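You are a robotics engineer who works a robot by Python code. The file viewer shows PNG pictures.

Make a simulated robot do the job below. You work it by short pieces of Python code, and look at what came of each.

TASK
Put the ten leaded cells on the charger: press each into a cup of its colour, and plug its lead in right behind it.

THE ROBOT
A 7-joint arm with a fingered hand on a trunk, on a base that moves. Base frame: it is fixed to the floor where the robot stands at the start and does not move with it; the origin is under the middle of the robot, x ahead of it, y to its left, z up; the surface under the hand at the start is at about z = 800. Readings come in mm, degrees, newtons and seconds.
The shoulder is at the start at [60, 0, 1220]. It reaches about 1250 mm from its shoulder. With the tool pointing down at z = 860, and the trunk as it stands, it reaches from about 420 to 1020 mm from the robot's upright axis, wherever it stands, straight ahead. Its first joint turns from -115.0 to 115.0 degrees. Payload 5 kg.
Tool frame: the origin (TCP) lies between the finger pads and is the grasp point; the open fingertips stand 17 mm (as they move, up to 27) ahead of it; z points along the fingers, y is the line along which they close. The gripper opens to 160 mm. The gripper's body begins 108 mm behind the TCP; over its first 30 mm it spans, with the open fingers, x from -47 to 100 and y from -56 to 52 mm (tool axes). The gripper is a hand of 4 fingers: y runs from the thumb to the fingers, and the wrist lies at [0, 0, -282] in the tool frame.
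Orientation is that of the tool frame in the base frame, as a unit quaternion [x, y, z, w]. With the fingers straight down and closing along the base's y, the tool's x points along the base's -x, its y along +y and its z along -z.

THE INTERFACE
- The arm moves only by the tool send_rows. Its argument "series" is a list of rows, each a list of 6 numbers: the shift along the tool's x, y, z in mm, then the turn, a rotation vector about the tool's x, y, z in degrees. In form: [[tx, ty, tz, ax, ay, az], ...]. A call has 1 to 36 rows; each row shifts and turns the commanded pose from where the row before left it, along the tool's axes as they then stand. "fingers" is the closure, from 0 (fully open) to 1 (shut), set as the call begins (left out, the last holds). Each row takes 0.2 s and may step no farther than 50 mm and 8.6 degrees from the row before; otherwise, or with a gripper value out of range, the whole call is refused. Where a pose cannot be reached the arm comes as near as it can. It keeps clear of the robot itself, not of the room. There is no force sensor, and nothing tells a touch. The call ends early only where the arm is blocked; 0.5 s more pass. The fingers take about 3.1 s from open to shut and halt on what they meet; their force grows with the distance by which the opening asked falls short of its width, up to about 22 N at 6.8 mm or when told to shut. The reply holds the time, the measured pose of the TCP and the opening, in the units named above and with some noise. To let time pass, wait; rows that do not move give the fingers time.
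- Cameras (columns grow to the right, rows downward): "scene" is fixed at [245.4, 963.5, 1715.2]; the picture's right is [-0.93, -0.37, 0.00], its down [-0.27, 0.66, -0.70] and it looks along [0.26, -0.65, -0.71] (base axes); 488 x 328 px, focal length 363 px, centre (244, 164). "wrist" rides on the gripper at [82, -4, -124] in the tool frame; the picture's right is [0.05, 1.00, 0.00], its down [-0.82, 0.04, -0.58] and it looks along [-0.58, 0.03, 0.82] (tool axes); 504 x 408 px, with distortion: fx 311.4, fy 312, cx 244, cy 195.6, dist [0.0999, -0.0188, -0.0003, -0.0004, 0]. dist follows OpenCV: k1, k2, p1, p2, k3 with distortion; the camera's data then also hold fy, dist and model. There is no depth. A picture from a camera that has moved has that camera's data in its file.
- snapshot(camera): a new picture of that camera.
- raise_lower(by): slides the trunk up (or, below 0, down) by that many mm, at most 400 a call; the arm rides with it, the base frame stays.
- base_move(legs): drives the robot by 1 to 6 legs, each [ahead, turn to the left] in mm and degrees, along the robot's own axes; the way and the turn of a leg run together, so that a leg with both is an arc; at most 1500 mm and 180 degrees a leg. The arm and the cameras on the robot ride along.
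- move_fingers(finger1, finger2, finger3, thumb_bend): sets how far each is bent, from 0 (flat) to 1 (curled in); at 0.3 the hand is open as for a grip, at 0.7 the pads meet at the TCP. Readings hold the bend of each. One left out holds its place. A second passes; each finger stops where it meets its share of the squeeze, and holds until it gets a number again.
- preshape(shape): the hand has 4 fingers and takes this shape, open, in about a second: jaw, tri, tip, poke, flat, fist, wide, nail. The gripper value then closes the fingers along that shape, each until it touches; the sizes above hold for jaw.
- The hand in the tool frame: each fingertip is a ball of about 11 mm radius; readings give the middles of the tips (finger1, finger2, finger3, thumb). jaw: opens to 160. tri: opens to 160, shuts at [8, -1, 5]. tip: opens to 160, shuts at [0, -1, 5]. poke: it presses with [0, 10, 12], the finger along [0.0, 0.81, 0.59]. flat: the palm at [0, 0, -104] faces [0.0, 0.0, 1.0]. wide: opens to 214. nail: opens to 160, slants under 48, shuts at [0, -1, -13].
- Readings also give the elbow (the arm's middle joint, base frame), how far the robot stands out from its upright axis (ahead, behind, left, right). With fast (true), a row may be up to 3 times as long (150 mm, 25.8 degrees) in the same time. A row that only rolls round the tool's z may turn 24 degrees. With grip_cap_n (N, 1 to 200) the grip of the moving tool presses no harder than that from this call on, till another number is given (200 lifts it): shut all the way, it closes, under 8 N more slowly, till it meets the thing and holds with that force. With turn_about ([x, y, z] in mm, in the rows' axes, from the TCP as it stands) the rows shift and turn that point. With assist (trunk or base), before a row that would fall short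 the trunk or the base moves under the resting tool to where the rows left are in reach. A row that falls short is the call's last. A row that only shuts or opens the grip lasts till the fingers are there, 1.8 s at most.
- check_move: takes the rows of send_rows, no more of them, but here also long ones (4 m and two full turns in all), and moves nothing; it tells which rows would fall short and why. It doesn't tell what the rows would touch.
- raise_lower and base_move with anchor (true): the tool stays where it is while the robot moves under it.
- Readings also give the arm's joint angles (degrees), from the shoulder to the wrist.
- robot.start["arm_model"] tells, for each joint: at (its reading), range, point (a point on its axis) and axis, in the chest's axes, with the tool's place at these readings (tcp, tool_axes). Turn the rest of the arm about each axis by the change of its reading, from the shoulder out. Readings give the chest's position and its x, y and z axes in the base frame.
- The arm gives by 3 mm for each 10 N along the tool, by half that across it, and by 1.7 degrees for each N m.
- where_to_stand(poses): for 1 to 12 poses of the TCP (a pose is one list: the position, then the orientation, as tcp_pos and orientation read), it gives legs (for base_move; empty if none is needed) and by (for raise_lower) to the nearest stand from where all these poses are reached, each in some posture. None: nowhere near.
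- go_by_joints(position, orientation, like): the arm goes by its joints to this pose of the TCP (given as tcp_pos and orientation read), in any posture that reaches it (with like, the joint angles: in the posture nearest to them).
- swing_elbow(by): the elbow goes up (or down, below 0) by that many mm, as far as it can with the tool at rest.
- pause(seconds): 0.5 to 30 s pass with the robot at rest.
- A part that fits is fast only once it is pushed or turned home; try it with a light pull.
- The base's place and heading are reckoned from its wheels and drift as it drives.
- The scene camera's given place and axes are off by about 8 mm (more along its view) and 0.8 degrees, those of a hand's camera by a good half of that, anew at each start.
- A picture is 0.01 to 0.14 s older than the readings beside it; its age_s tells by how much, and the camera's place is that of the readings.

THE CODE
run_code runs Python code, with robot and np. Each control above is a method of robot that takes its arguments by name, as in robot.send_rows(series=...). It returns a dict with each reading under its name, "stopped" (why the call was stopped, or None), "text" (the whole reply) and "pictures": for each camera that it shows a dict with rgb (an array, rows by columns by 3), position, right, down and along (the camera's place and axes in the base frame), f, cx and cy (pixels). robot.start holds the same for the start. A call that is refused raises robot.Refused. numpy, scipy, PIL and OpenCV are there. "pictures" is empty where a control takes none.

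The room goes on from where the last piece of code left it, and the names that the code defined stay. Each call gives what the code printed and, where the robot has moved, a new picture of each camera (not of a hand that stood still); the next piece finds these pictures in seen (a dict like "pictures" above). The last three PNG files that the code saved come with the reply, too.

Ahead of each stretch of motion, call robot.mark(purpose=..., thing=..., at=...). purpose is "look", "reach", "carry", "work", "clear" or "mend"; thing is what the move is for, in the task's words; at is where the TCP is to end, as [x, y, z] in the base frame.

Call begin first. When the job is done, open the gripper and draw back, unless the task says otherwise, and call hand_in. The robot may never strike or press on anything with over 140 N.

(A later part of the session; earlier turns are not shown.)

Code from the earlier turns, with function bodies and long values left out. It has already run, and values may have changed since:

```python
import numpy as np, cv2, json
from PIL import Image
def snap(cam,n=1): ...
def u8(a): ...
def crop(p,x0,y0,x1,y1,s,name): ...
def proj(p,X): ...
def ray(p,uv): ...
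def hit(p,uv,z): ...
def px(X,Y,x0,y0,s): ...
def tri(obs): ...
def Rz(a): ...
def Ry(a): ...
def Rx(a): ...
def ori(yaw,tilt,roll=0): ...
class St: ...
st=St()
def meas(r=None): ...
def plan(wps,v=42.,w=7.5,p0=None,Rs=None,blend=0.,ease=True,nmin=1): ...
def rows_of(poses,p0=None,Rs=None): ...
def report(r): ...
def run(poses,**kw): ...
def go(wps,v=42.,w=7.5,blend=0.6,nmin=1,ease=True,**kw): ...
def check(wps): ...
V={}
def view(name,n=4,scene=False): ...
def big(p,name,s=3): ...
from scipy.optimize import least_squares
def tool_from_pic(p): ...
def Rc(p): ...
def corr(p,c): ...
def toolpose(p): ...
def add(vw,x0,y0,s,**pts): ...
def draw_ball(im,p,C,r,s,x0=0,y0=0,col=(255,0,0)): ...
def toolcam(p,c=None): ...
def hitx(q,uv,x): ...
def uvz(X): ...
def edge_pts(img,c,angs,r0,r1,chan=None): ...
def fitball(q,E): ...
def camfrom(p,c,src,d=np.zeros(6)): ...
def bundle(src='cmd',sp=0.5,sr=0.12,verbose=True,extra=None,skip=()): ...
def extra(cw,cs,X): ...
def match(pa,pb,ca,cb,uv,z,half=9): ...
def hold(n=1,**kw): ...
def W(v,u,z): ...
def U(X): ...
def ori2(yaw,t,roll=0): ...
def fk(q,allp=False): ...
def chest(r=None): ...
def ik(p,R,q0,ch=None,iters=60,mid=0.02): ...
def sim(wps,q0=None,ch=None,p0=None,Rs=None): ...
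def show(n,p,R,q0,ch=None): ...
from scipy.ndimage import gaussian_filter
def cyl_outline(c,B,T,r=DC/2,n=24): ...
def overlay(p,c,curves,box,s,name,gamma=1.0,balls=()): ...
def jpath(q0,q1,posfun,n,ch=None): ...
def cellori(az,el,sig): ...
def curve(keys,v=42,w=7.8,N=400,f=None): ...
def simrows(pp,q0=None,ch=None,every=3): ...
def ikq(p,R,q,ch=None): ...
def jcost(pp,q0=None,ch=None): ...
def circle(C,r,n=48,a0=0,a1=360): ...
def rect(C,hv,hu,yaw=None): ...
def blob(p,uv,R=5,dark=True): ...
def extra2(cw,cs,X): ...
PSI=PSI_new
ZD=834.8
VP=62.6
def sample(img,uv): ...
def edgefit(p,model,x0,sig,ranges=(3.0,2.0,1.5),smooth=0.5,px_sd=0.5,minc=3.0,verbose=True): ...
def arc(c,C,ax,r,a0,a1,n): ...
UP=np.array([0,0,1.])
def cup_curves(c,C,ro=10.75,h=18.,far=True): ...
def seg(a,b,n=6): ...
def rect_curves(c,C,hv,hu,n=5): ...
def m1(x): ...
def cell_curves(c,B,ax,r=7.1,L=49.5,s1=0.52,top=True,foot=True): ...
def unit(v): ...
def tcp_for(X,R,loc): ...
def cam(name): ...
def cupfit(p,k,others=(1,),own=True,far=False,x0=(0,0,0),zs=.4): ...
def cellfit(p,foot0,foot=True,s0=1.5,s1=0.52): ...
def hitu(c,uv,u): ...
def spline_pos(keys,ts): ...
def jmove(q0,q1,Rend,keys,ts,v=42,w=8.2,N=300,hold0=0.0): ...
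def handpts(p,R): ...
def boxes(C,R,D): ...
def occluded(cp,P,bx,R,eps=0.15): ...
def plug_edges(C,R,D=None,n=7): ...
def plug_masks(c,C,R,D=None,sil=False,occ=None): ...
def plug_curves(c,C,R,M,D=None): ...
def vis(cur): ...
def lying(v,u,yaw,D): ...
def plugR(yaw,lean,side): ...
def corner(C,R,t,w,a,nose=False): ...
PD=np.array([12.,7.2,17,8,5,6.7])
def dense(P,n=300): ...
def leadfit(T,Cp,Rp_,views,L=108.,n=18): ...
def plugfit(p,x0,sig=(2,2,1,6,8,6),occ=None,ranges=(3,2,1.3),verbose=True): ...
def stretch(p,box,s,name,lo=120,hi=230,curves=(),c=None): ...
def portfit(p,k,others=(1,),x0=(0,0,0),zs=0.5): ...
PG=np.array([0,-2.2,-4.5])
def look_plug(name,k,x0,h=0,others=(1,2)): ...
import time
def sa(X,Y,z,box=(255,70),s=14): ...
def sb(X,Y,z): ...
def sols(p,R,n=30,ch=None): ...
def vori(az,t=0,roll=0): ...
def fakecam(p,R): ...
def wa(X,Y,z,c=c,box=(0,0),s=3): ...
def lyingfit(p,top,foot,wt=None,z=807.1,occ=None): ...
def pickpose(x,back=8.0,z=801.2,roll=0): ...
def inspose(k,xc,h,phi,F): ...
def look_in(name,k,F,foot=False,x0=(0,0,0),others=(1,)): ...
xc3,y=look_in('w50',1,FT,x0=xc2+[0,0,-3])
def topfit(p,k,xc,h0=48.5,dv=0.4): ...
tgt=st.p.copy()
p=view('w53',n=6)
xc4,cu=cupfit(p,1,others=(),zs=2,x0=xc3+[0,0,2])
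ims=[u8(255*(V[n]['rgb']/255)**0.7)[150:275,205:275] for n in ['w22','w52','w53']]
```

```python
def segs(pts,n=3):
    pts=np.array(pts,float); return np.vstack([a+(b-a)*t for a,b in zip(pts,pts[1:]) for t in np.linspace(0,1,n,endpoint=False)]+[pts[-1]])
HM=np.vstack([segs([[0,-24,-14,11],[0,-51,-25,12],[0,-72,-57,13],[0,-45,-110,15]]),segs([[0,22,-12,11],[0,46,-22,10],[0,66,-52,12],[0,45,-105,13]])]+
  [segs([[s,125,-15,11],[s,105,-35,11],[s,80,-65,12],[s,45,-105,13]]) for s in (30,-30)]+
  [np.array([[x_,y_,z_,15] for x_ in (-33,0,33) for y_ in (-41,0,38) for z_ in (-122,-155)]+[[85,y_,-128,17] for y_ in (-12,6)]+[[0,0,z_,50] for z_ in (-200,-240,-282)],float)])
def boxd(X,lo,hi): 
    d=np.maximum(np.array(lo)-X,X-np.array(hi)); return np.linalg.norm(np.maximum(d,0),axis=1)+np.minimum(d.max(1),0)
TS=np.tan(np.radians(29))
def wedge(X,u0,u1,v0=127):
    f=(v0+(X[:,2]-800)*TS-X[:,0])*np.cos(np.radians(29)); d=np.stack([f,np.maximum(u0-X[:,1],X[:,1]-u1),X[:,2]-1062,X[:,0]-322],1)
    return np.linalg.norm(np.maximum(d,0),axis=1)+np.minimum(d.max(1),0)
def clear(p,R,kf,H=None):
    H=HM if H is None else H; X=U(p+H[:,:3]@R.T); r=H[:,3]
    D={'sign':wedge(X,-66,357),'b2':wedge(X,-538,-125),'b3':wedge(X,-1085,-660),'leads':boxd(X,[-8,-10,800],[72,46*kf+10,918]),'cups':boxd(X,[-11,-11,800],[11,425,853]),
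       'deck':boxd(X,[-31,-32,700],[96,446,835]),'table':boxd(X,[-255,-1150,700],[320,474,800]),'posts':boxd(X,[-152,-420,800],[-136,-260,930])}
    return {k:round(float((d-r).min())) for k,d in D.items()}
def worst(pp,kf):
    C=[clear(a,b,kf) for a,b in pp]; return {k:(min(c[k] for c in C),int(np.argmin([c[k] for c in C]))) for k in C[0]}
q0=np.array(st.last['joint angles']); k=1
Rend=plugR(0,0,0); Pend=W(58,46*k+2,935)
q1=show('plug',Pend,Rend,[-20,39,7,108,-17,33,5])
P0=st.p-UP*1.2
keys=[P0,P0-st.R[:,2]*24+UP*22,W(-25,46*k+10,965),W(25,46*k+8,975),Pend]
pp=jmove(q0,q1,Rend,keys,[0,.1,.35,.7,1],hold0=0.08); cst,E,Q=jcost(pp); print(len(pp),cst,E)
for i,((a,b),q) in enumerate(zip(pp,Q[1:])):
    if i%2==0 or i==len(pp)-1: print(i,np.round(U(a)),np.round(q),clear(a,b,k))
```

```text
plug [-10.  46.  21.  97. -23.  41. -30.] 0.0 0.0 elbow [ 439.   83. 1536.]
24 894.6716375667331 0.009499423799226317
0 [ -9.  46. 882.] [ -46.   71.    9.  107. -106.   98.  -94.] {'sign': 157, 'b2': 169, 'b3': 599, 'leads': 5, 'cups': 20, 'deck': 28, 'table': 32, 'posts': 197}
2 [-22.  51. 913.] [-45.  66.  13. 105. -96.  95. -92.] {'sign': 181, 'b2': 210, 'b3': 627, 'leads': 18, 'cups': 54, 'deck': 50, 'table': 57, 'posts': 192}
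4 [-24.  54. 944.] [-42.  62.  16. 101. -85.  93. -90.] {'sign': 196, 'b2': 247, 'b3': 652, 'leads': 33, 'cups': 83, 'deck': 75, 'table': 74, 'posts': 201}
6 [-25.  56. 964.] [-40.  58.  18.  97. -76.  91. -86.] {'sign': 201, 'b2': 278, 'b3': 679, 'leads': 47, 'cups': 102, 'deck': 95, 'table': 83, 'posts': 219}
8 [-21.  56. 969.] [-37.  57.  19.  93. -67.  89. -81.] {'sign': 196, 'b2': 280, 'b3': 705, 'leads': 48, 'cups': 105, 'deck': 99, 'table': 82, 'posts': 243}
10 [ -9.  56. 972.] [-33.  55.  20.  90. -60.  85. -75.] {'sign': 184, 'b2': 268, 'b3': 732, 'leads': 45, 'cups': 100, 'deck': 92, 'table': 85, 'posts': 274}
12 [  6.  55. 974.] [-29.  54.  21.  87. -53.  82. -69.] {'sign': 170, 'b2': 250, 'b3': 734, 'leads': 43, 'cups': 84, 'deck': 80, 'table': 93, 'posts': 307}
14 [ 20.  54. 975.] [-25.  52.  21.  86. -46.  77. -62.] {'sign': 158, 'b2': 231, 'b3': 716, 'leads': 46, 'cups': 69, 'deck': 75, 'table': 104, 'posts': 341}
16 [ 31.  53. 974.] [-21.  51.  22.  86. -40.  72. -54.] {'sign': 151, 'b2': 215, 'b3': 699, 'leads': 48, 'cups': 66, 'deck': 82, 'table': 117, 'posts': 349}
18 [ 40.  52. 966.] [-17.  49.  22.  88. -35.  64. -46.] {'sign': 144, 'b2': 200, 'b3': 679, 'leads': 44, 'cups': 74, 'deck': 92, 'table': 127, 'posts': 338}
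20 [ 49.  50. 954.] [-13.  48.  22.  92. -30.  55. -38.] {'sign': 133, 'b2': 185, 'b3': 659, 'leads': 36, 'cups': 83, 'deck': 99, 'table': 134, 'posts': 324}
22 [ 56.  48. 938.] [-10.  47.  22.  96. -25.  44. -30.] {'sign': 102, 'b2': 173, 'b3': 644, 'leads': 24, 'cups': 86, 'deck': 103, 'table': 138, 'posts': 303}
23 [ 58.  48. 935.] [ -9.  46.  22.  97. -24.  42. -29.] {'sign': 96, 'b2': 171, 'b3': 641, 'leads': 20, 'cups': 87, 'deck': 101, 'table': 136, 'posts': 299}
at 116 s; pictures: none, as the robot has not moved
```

```python
robot.mark(purpose='clear',thing='green cell in cup 9',at=[float(x) for x in keys[1]])
run([(P0,st.R)]*6,fingers=0.86,grip_cap_n=5)
assert st.last['width']>19
view('w54',n=6)
robot.mark(purpose='reach',thing='plug of the green cell in cup 9',at=[float(x) for x in W(VP,46*k,853)])
run(pp); time.sleep(0.5)
p=view('w55',n=8,scene=True); big(p,'a.png',2)
```

```text
t 117.5 stop None tcp [646.2 307.7 873.5] err [-0.47 -1.85  0.3 ] rot err [ 0.02  0.02 -0.08] w 22.6 J [-44.2, 72.5, 8.9, 106.3, -107.4, 97.7, -93.9]
t 122.8 stop None tcp [697.  293.4 935.4] err [-1.68 -2.2   0.4 ] rot err [ 0.23 -0.04 -0.14] w 22.5 J [-1.4, 49.3, 33.4, 96.8, -36.2, 45.3, -20.0]
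at 123 s; pictures: scene, wrist, a.png
```

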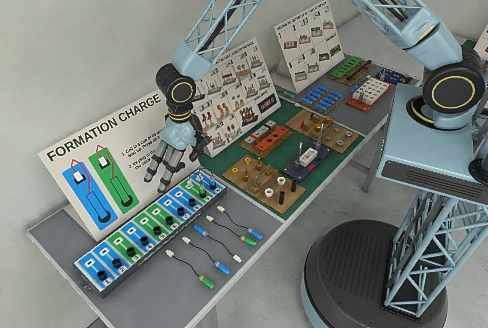

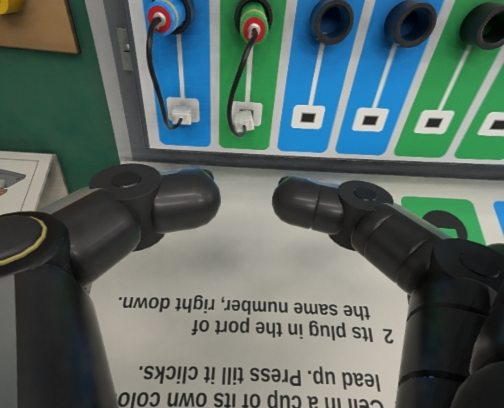

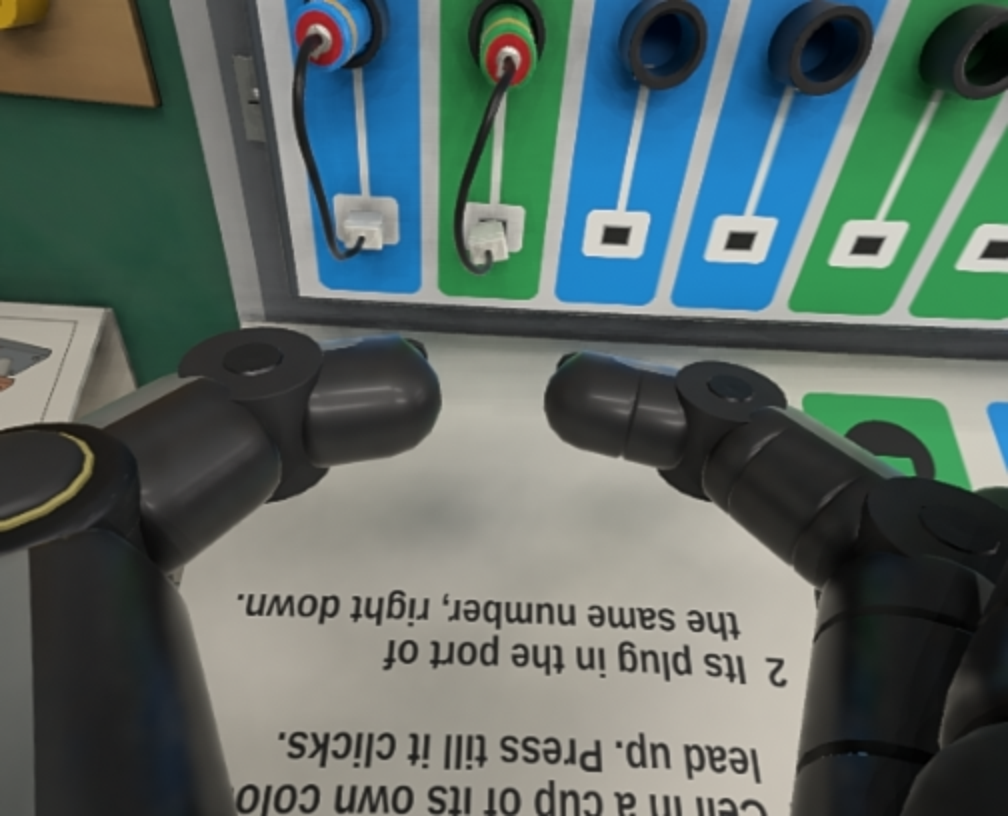

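```python
p=V['w55']; c=cam(p)
xp,cu=portfit(p,1,(1,2,3),x0=(0,1.4,-1),zs=1.5)
print(PD)
stretch(p,(215,90,275,145),16,'a.png',60,230)
y,pc=plugfit(p,[VP+1+xp[0],46+xp[1],ZD+23.7+xp[2],20,0,0])
stretch(p,(215,90,275,145),16,'b.png',60,230,curves=pc+cu+[rect(W(*(xp+[VP,46,ZD])),3.3,4.85)],c=c)
```

```text
fit [-0.53  2.68  0.4 ] sd [0.14 0.16 0.32] rms 0.37 n 119 / 120
[12.   7.2 17.   8.   5.   6.7]
fit [ 61.35  47.36 858.54  17.47  -0.84   0.7 ] sd [0.44 0.15 0.97 1.68 0.72 0.73] rms 0.42 n 44 / 57
at 123 s; pictures: a.png, b.png
```

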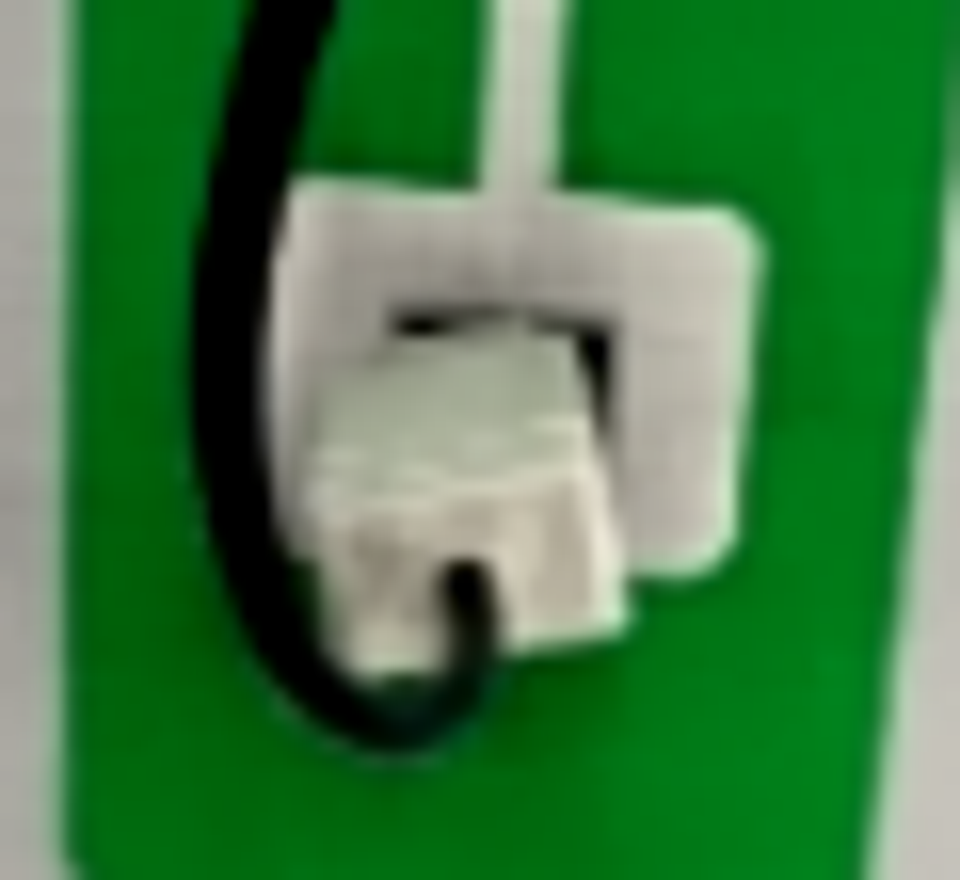

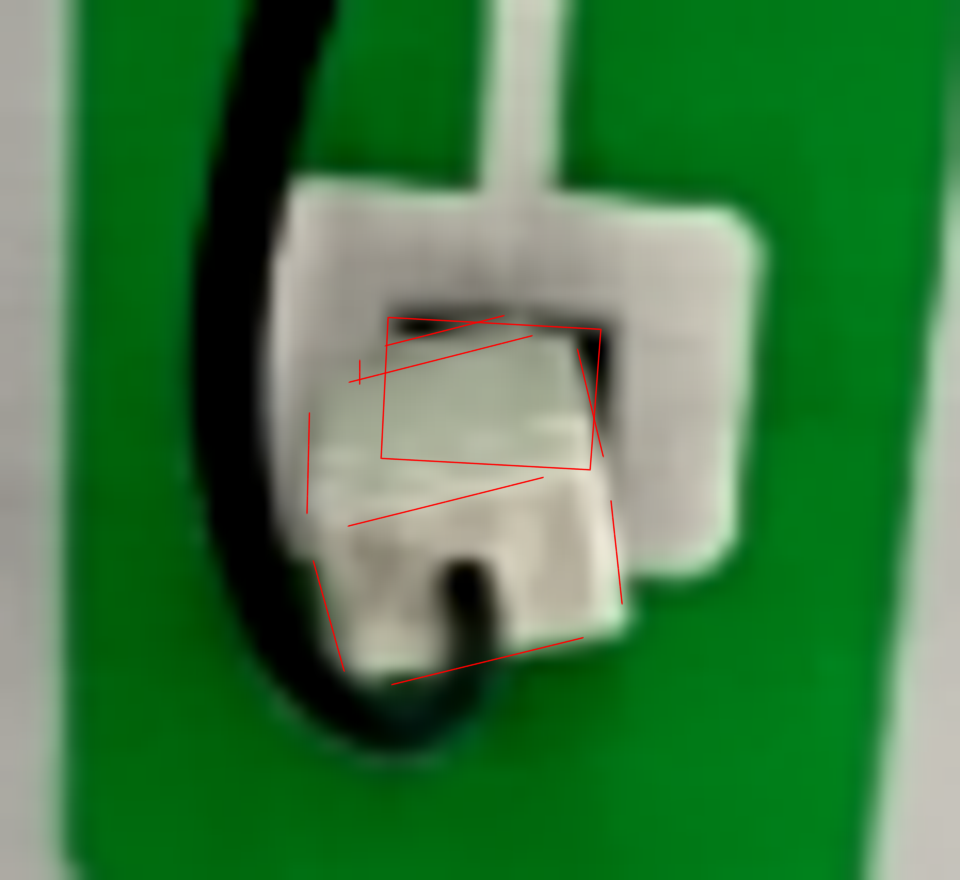

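```python
Rp=plugR(3,0,-2); top=W(xp[0]+VP-0.3,xp[1]+46-0.4,ZD+xp[2]+22.7)
Pp=tcp_for(top,Rp,PG); print(U(Pp))
Ra=plugR(13,0,-2)
wps=[(tcp_for(top+UP*45,Ra,PG),Ra,25),(tcp_for(top+UP*16,Ra,PG),Ra,22),(Pp,Rp,8)]
pp=plan(wps,w=5,blend=0.7); print(len(pp),worst(pp,-9))
run(pp); time.sleep(0.5)
p=view('w56',n=8); c=cam(p)
xp2,cu=portfit(p,1,(1,2),x0=xp,zs=1.5)
y2,pc=plugfit(p,y)
stretch(p,(205,135,285,215),12,'b.png',30,230,curves=pc+[rect(W(*(xp2+[VP,46,ZD])),3.3,4.85)],c=c); big(p,'a.png',2)
print('top in tool',st.R.T@(W(*y2[:3])-st.p))
```

```text
[ 61.65  50.63 853.48]
8 {'sign': (61, 7), 'b2': (133, 5), 'b3': (633, 5), 'leads': (368, 6), 'cups': (13, 7), 'deck': (20, 7), 'table': (55, 7), 'posts': (292, 4)}
t 124.8 stop None tcp [701.8 295.8 855.7] err [-1.17 -1.17  2.22] rot err [0.28 0.11 0.09] w 22.5 J [-2.8, 55.7, 30.3, 96.0, -39.4, 38.2, -21.3]
fit [-0.36  1.6  -0.85] sd [0.2  0.2  0.32] rms 0.5 n 75 / 80
fit [ 61.48  46.4  857.33  16.88  -2.15   1.13] sd [0.58 0.13 0.84 1.42 0.69 0.52] rms 0.43 n 39 / 59
top in tool [ 0.39 -4.08 -3.99]
at 125 s; pictures: scene, wrist, b.png, a.png
```

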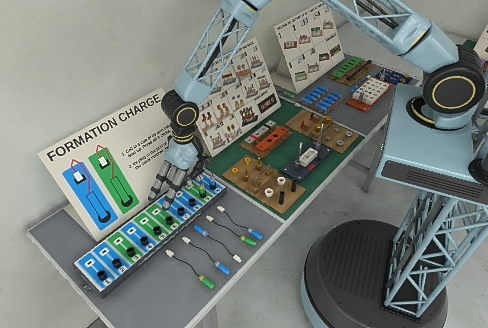

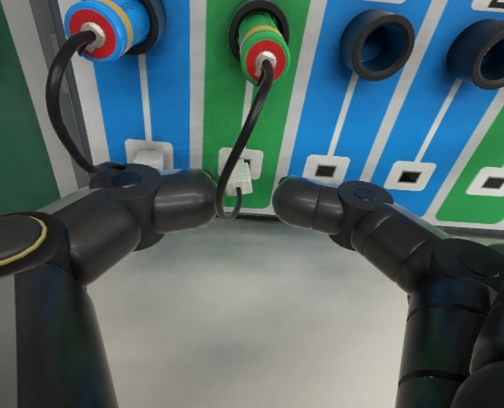

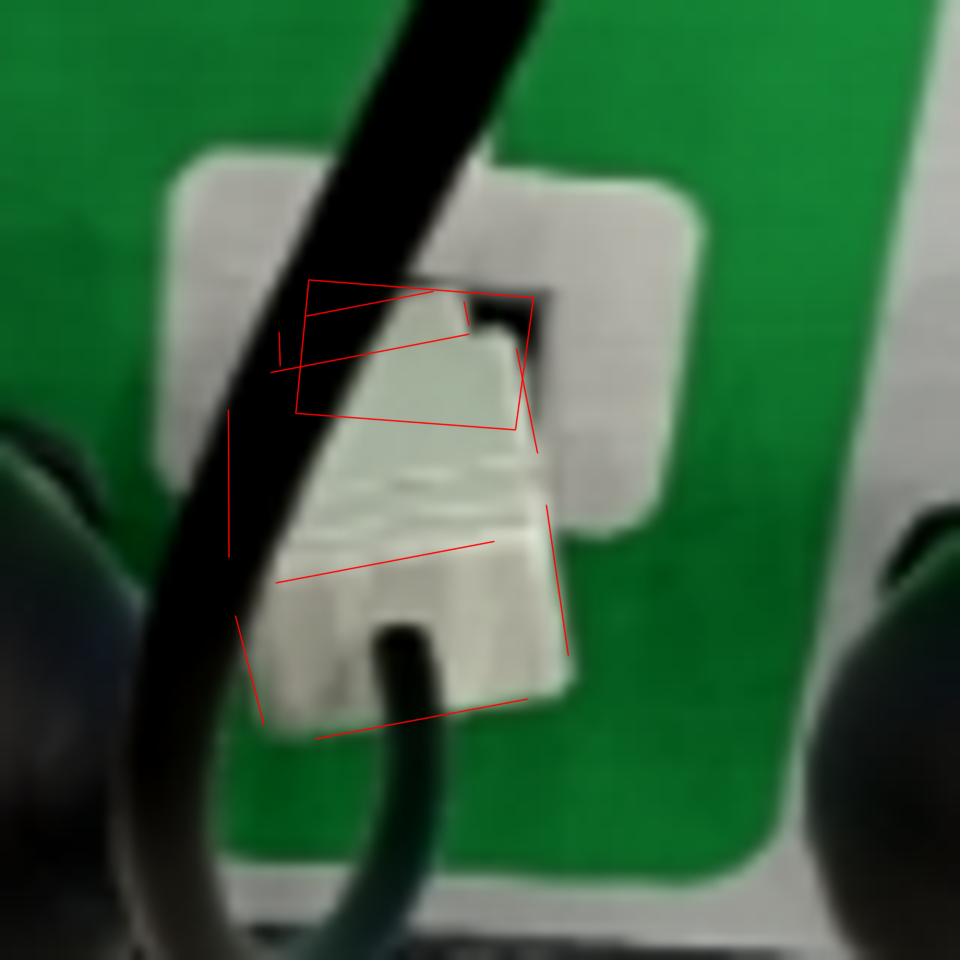

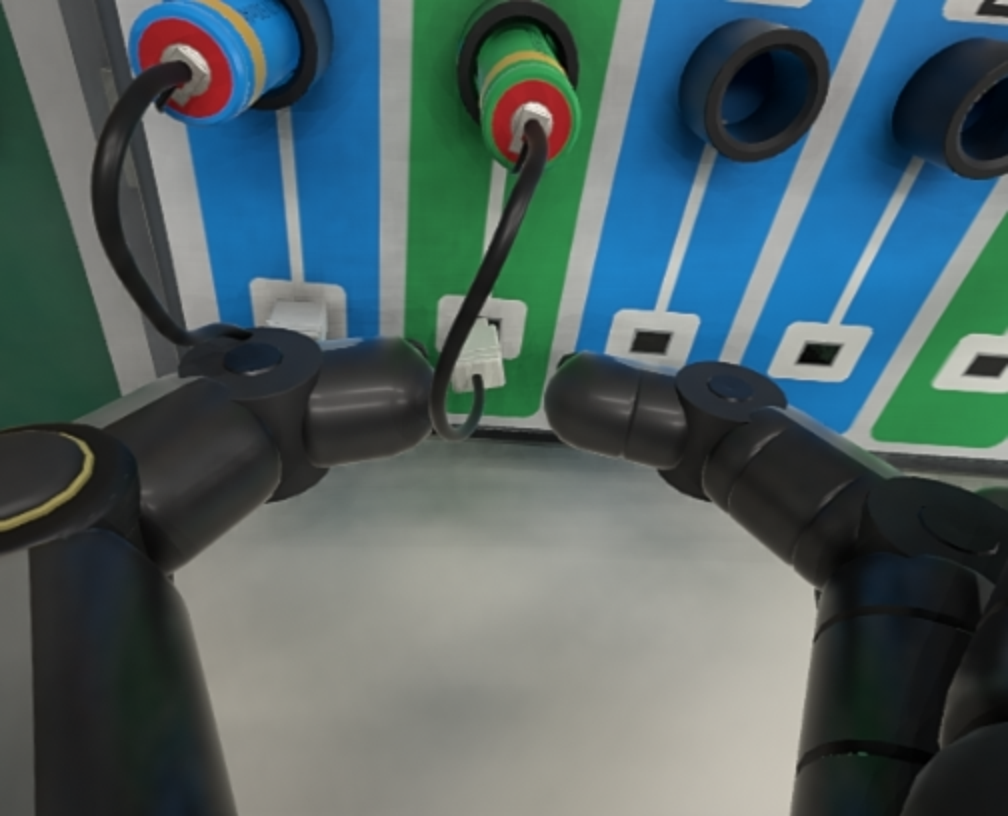

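```python
P_=st.p-UP*1.2
run([(P_,plugR(2,0,-2))]*5,fingers=1.0,grip_cap_n=5); time.sleep(0.4)
p=view('w57',n=8); c=cam(p)
xp2,cu=portfit(p,1,(1,2),x0=xp2,zs=1.5)
stretch(p,(205,135,285,215),12,'b.png',30,230,curves=[rect(W(*(xp2+[VP,46,ZD])),3.3,4.85)],c=c); print(st.last['fingertips'])
```

```text
t 126.3 stop None tcp [702.8 294.6 853.6] err [-0.17 -2.37  1.32] rot err [-0.01 -0.29 -0.11] w 2.4 J [-3.1, 55.5, 29.7, 96.4, -39.6, 37.4, -20.4]
fit [-0.56  2.48 -0.54] sd [0.2  0.2  0.32] rms 0.53 n 74 / 80
[[30.3, 118.2, -10.1], [-0.1, 9.9, -10.1], [-30.2, 117.8, -10.1], [0.5, -17.0, -12.5]]
at 126 s; pictures: scene, wrist, b.png
```

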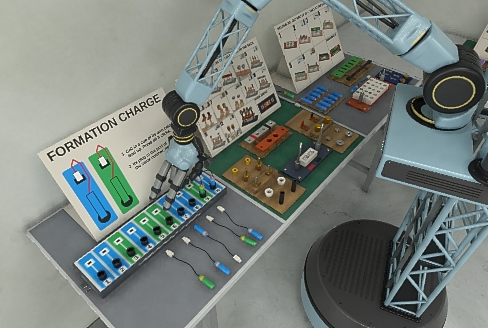

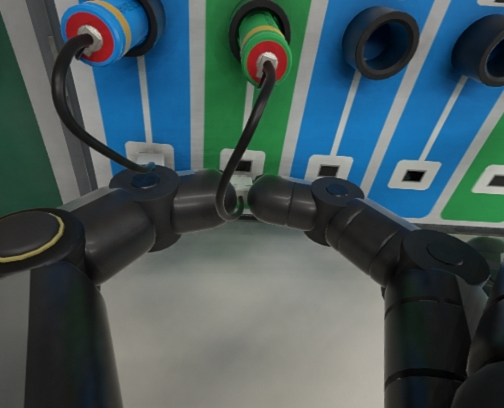

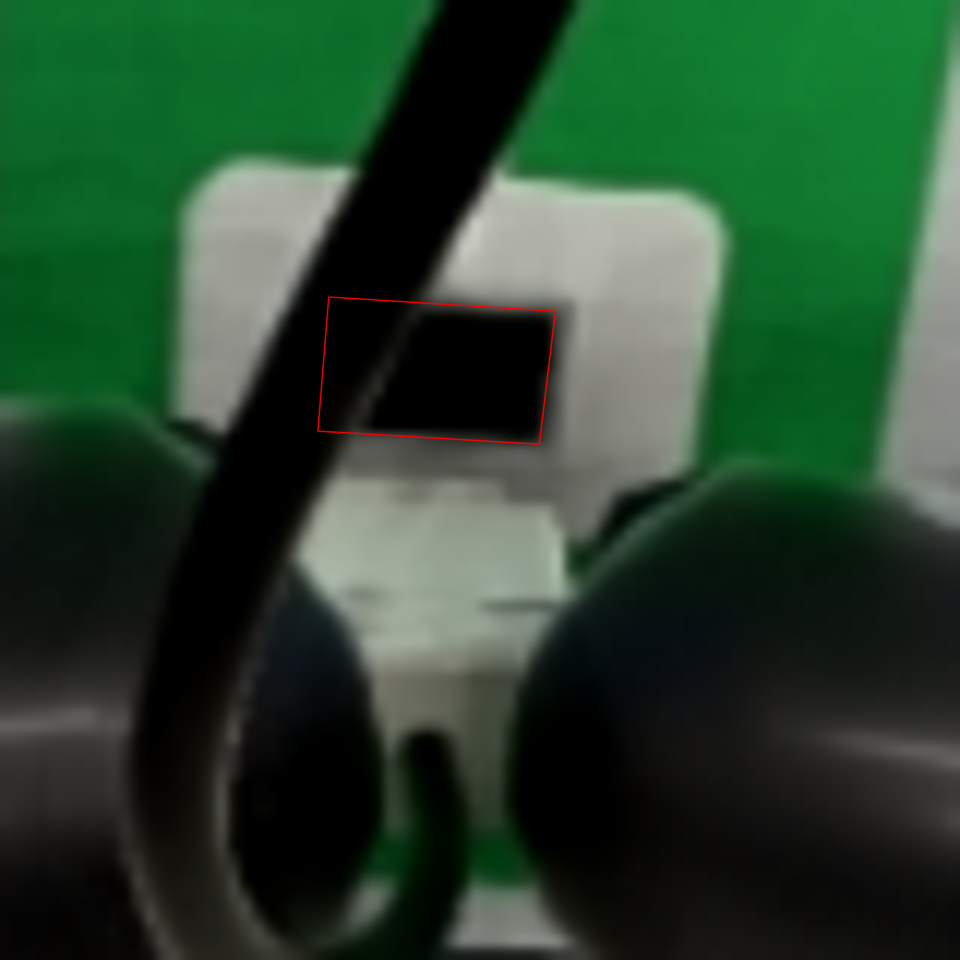

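```python
tips=np.array(st.last['fingertips']); 
def ballocc(p,extra=0.6):
    c=cam(p); tp,tR=p['cmd']; B=[tp+tR@p['tips'][i] for i in (1,3)]
    dark=gaussian_filter(p['rgb'].mean(2),0.5)
    from scipy.ndimage import minimum_filter
    def occ(X):
        m=np.zeros(len(X),bool); d=unit_rows(X-c['position'])
        for b in B:
            e=b-c['position']; m|=np.linalg.norm(e-d*(d@e)[:,None],axis=1)<11+extra
        return m
    return occ
def unit_rows(a): return a/np.linalg.norm(a,axis=1)[:,None]
for x0 in ([66,47.5,856.5,2,-8,0],[65,47.5,856.5,2,-14,0]):
    y3,pc=plugfit(p,x0,sig=(2,1,1.2,3,6,2),occ=ballocc(p),ranges=(2,1.5,1.2))
    Rq=plugR(*y3[3:]); Cq=W(*y3[:3]); print('top in tool',st.R.T@(Cq-st.p),'nose rel port',U(Cq+Rq[:,2]*23.7)-xp2-[VP,46,ZD])
stretch(p,(220,155,265,215),16,'b.png',20,200,curves=pc+[rect(W(*(xp2+[VP,46,ZD])),3.3,4.85)],c=c)
stretch(p,(220,155,265,215),16,'a.png',20,200)
```

```text
fit [ 66.68  47.08 855.86   3.32  -5.79  -2.7 ] sd [0.76 0.46 1.13 2.17 0.57 1.32] rms 0.32 n 17 / 29
top in tool [-4.9  -3.6  -3.71] nose rel port [ 6.96 -0.15 -1.95]
fit [ 65.44  47.37 856.51   3.41 -13.09  -1.29] sd [0.72 0.47 1.05 1.69 0.58 1.2 ] rms 0.09 n 19 / 27
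top in tool [-3.68 -3.24 -4.35] nose rel port [ 8.73 -0.26 -0.82]
at 126 s; pictures: b.png, a.png
```

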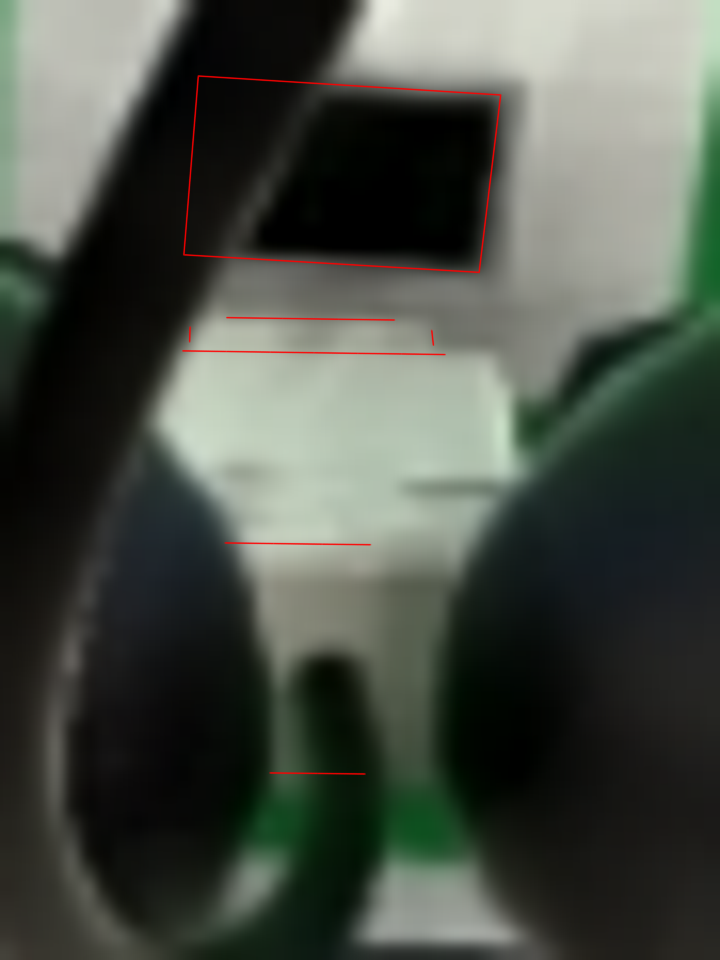

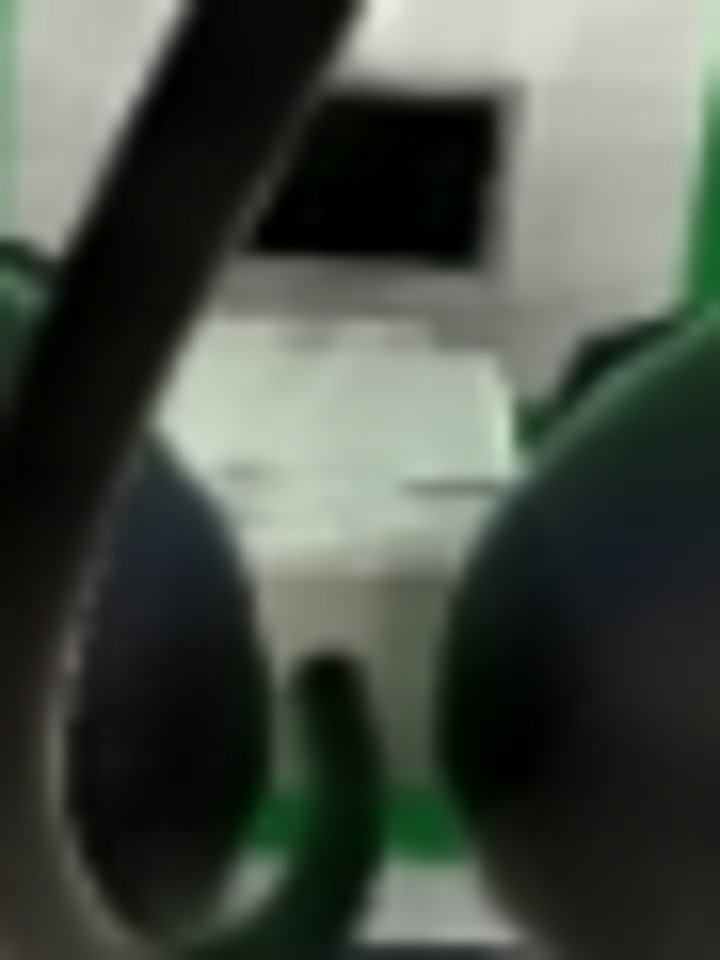

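```python
def plugpts(x):
    R=plugR(*x[3:]); C=W(*x[:3]); f=R[:,0]; a=R[:,2]
    return {'nose':C+a*23.7+f*2.5,'sh':C+a*17+f*3.6,'tf':C+f*3.6,'tb':C-f*3.6,'lead':C,'noseR':C+a*23.7+f*2.5+R[:,1]*4,'shR':C+a*17+f*3.6+R[:,1]*6,
            'noseL':C+a*23.7+f*2.5-R[:,1]*4,'shL':C+a*17+f*3.6-R[:,1]*6,'nc':C+a*23.7}
def plugman(c,obs,box,s,x0,sig,zn=None):
    x0=np.array(x0,float)
    def res(x):
        P=plugpts(x); r=[]
        for k_,(X,Y) in obs.items():
            uv=(proj(c,P[k_])-box+.5)*s-.5
            if X is not None: r.append((uv[0]-X)/s/.4)
            if Y is not None: r.append((uv[1]-Y)/s/.4)
        if zn is not None: r.append((min(P['nose'][2],2*P['nc'][2]-P['nose'][2])-zn[0])/zn[1])
        return np.r_[r,(x-x0)/sig]
    so=least_squares(res,x0); print(np.round(so.x,2),np.round(so.fun,1)); return so.x
obs={'nose':(None,318),'sh':(None,350),'tf':(None,578),'tb':(None,792),'lead':(328,676),'noseR':(432,None),'shR':(503,None)}
y3=plugman(c,obs,(220,155),16,[66,47.3,857,2,-9,-2],(3,2,2,2,8,2),zn=(ZD+xp2[2],0.5))
Rq=plugR(*y3[3:]); Cq=W(*y3[:3]); print('top in tool',st.R.T@(Cq-st.p),'nose rel port',U(Cq+Rq[:,2]*23.7)-xp2-[VP,46,ZD])
```

```text
[ 65.32  47.53 857.83   2.03 -11.07  -0.87] [-0.7  0.8 -1.6  0.5 -0.2  1.1 -0.2  0.4 -0.3 -0.2  0.1  0.4  0.  -0.3  0.6]
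top in tool [-3.56 -3.04 -5.67] nose rel port [ 7.81 -0.44  0.32]
at 126 s; pictures: none, as the robot has not moved
```

```python
Nl=st.R.T@(Cq+Rq[:,2]*23.7-st.p); Tl=st.R.T@(Cq-st.p); Rl=st.R.T@Rq
port=W(*(xp2+[VP,46+0.2,ZD]))
R2=plugR(0,4,-2)
Pn=tcp_for(port+UP*1.2,R2,Nl); print(U(st.p),U(Pn))
robot.mark(purpose='carry',thing='plug to port 9',at=[float(x) for x in Pn])
go([(st.p+UP*2.0+(Pn-st.p)*.15,st.R,3),(Pn+UP*.8,R2,4)],w=2.5,blend=0,ease=False); time.sleep(0.5)
p=view('w58',n=8); c=cam(p)
xp3,cu=portfit(p,1,(1,2),x0=xp2,zs=1.5)
Cq,Rq=st.p+st.R@Tl,st.R@Rl
stretch(p,(220,155,265,215),16,'b.png',20,200,curves=vis(plug_curves(c,Cq,Rq,plug_masks(c,Cq,Rq,occ=ballocc(p))))+[rect(W(*(xp3+[VP,46,ZD])),3.3,4.85)],c=c)
stretch(p,(220,155,265,215),16,'a.png',20,200)
print('nose rel port',U(st.p+st.R@Nl)-xp3-[VP,46,ZD], st.last['fingertips'])
```

```text
[ 61.65  50.63 852.28] [ 55.19  51.55 853.68]
t 127.3 stop None tcp [697.3 299.7 854.4] err [ 0.19 -0.15 -0.08] rot err [-0.07 -0.3  -0.32] w 1.2 J [-1.0, 57.0, 32.3, 94.6, -36.0, 40.7, -22.4]
fit [ 0.06  1.33 -1.38] sd [0.26 0.27 0.44] rms 0.56 n 57 / 80
nose rel port [-0.62  1.35  2.84] [[30.7, 100.7, 0.9], [-0.1, 9.9, -10.1], [-29.7, 99.4, 2.3], [0.5, -17.0, -12.5]]
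at 127 s; pictures: scene, wrist, b.png, a.png
```

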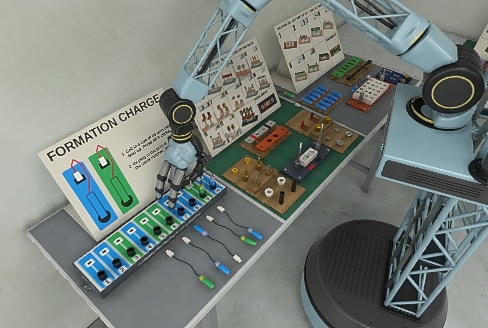

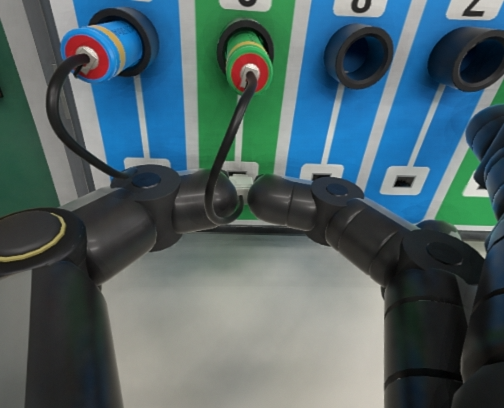

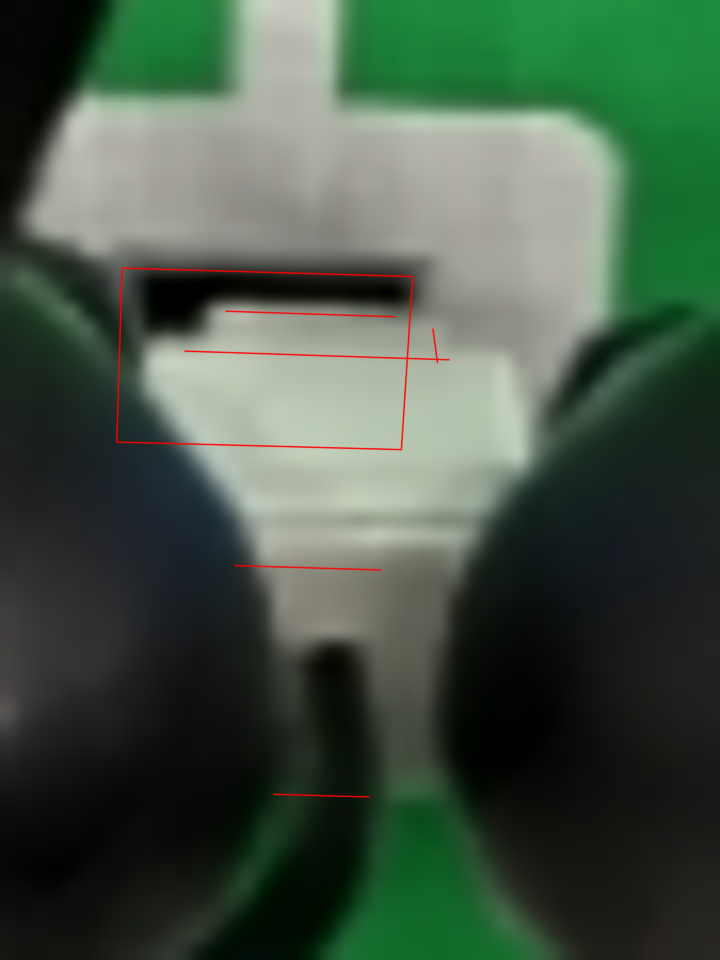

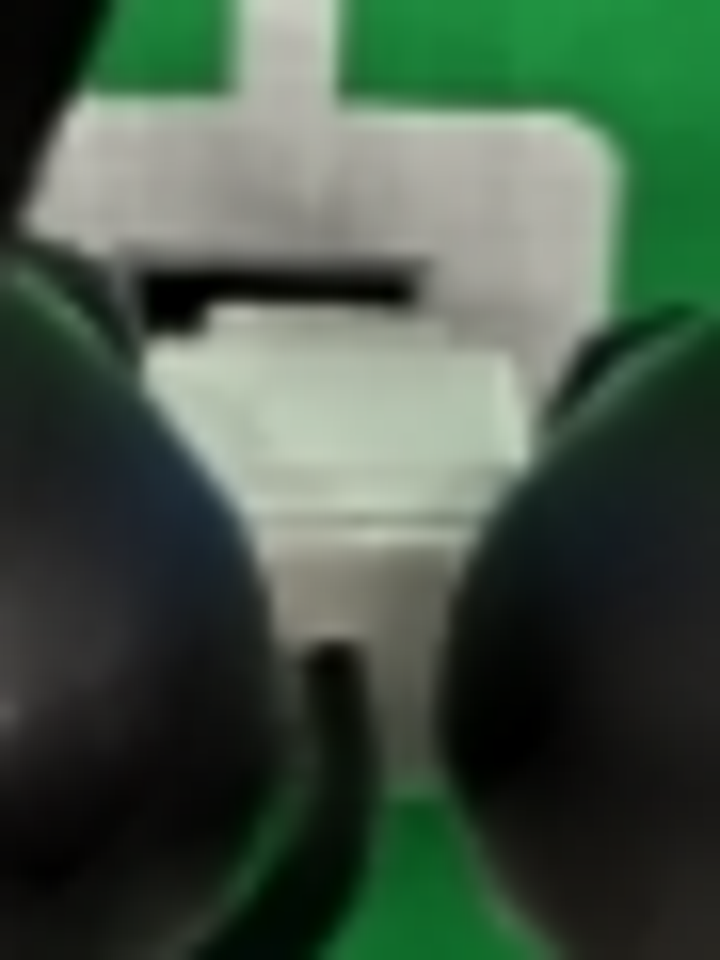

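```python
N0=st.p+st.R@Nl; N1=N0+Rz(PSI)@np.array([0.5,-1.9,-0.6])
R3=plugR(0,2,-2)
robot.mark(purpose='work',thing='plug into port 9',at=[float(x) for x in tcp_for(N1-UP*5.5,R3,Nl)])
run([(tcp_for(N1,st.R,Nl),st.R),(tcp_for(N1-UP*2.6,st.R,Nl),st.R),(tcp_for(N1-UP*5.2+Rz(PSI)[:,0]*1.8,R3,Nl),R3)]); time.sleep(0.5)
p=view('w59',n=8); c=cam(p)
xp4,cu=portfit(p,1,(1,2),x0=xp3,zs=1.5)
stretch(p,(220,155,265,215),16,'a.png',20,200)
print('nose rel port',U(st.p+st.R@Nl)-xp4-[VP,46,ZD], st.last['fingertips'])
```

```text
t 128.4 stop None tcp [698.3 296.3 852.3] err [ 0.19 -1.23  3.87] rot err [0.02 0.17 0.07] w 1.4 J [-1.7, 56.8, 31.5, 95.5, -38.4, 39.2, -19.8]
fit [-0.51  1.22 -3.  ] sd [0.23 0.23 0.37] rms 0.51 n 60 / 80
nose rel port [ 2.25 -0.44 -1.35] [[30.7, 100.7, 0.9], [-0.1, 10.7, -11.0], [-29.7, 99.4, 2.3], [0.5, -17.0, -12.5]]
at 128 s; pictures: scene, wrist, a.png
```

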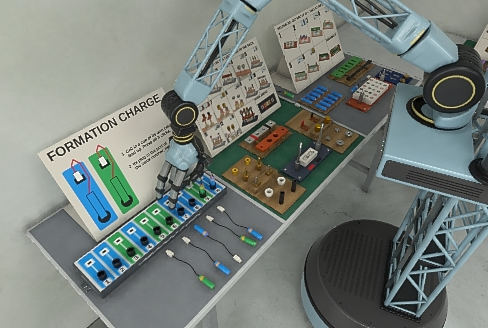

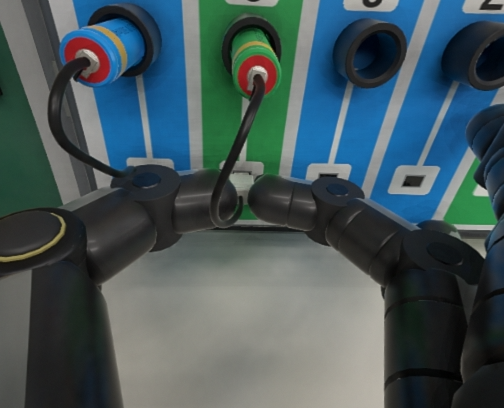

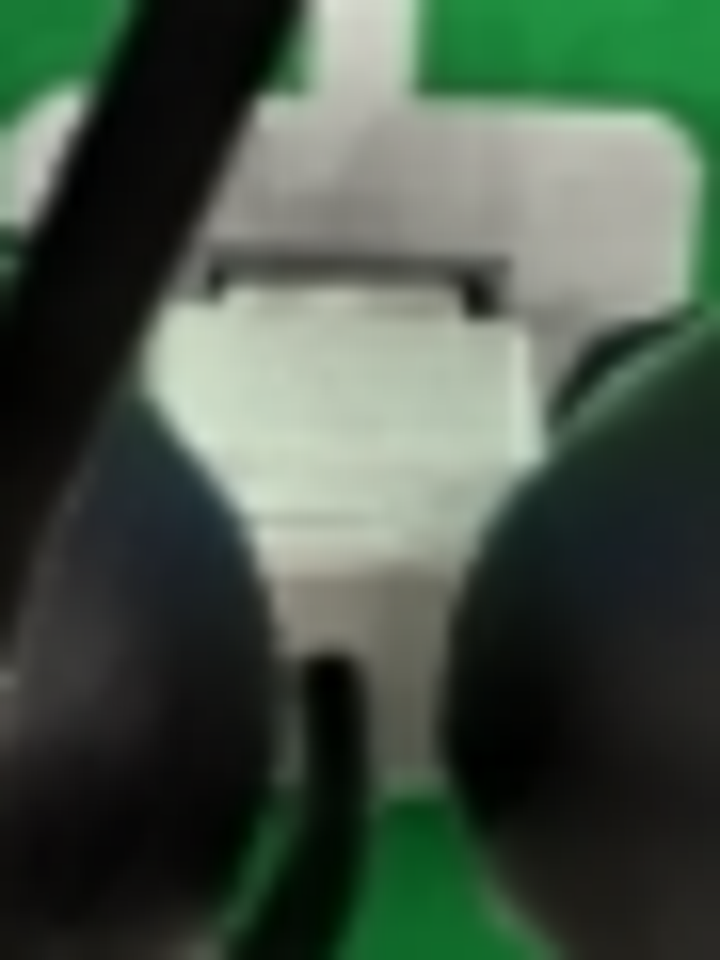

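```python
obs={'sh':(None,312),'tf':(None,570),'tb':(None,797),'lead':(330,678),'noseR':(462,None),'shR':(525,None),'noseL':(222,None)}
x0=np.r_[U(st.p+st.R@Tl),0,-8,-1]
y3=plugman(c,obs,(220,155),16,x0,(2,2,.7,2,8,2))
Rq=plugR(*y3[3:]); Cq=W(*y3[:3]); print('top in tool',st.R.T@(Cq-st.p),'nose rel port',U(Cq+Rq[:,2]*23.7)-xp4-[VP,46,ZD])
print(U(st.p),clear(st.p+UP*3,st.R,-9))
for t_ in st.last['fingertips']: print(U(st.p+UP*3+st.R@np.array(t_)))
```

```text
[ 60.55  46.52 853.9    0.4   -3.91  -2.73] [ 0.3  0.3 -1.2 -0.   0.6 -0.1  0.8 -0.7 -0.   0.   0.1  0.2  0.5 -0.9]
top in tool [-3.5  -2.94 -5.7 ] nose rel port [ 0.07  0.44 -1.53]
[ 56.86  49.65 848.43] {'sign': 57, 'b2': 137, 'b3': 632, 'leads': 367, 'cups': 14, 'deck': 18, 'table': 53, 'posts': 293}
[ 26.27 150.32 855.11]
[ 57.35  59.96 862.79]
[ 86.58 149.07 851.56]
[ 56.77  32.23 863.34]
at 128 s; pictures: none, as the robot has not moved
```

```python
R4=plugR(0,0.5,-2); Pa=st.p+Rz(PSI)@np.array([1.6,-0.2,0])
run([(Pa,R4),(Pa-UP*2.2,R4),(Pa-UP*4.4,R4)],fingers=1.0,grip_cap_n=12); time.sleep(0.5)
p=view('w60',n=8); c=cam(p)
xp5,cu=portfit(p,1,(1,2),x0=xp4+[0,0,-1],zs=2); print('true tcp z',st.p[2]-xp5[2])
stretch(p,(220,155,265,215),16,'a.png',20,200)
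print(st.last['fingertips'])
```

```text
t 129.3 stop None tcp [698.8 296.4 849.4] err [-0.77 -0.44  5.37] rot err [0.37 0.22 0.1 ] w 1.4 J [-2.9, 56.4, 30.1, 96.0, -39.5, 37.8, -18.2]
fit [-0.26  0.82 -2.97] sd [0.21 0.21 0.32] rms 0.46 n 64 / 80
true tcp z 847.0011627227233
[[29.5, 95.6, 3.3], [-0.1, 10.7, -11.0], [-30.2, 95.2, 3.3], [0.5, -17.0, -12.5]]
at 129 s; pictures: scene, wrist, a.png
```

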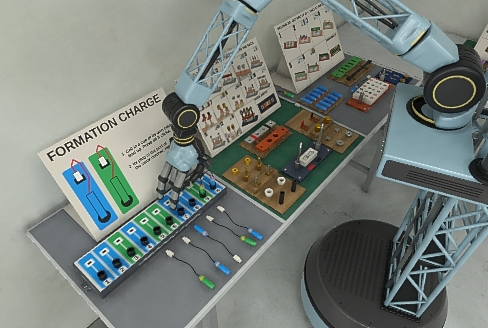

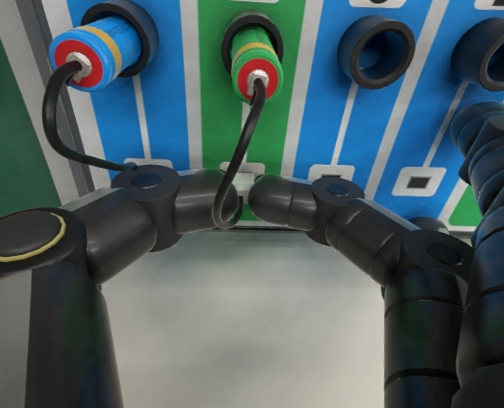

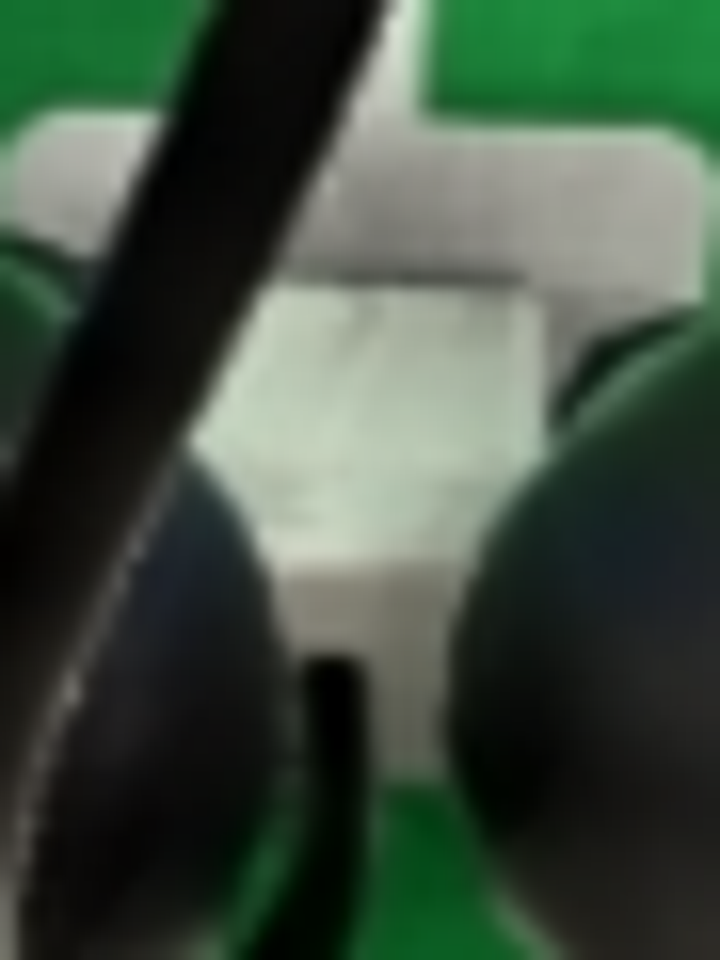

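```python
R4=plugR(0,0,-3); Pa=st.p+Rz(PSI)@np.array([0.2,0.1,0])
run([(Pa-UP*1.5,R4),(Pa-UP*3.4,R4)],fingers=1.0,grip_cap_n=15); time.sleep(0.5)
p=view('w61',n=8); c=cam(p)
xp5,cu=portfit(p,1,(1,2),x0=xp5+[0,0,-2],zs=2); print('true tcp z',st.p[2]-xp5[2])
stretch(p,(220,155,265,215),16,'a.png',20,200)
print(st.last['fingertips'])
```

```text
t 129.8 stop None tcp [699.  296.3 846.8] err [-0.79 -0.58  6.17] rot err [0.49 0.28 0.22] w 1.3 J [-2.9, 56.2, 29.8, 96.7, -39.9, 36.3, -17.7]
fit [-0.49  0.76 -4.13] sd [0.22 0.23 0.33] rms 0.4 n 61 / 80
true tcp z 844.7542554554773
[[29.9, 94.1, 5.0], [-0.1, 10.7, -11.0], [-30.2, 95.2, 3.3], [0.5, -17.0, -12.5]]
at 130 s; pictures: scene, wrist, a.png
```

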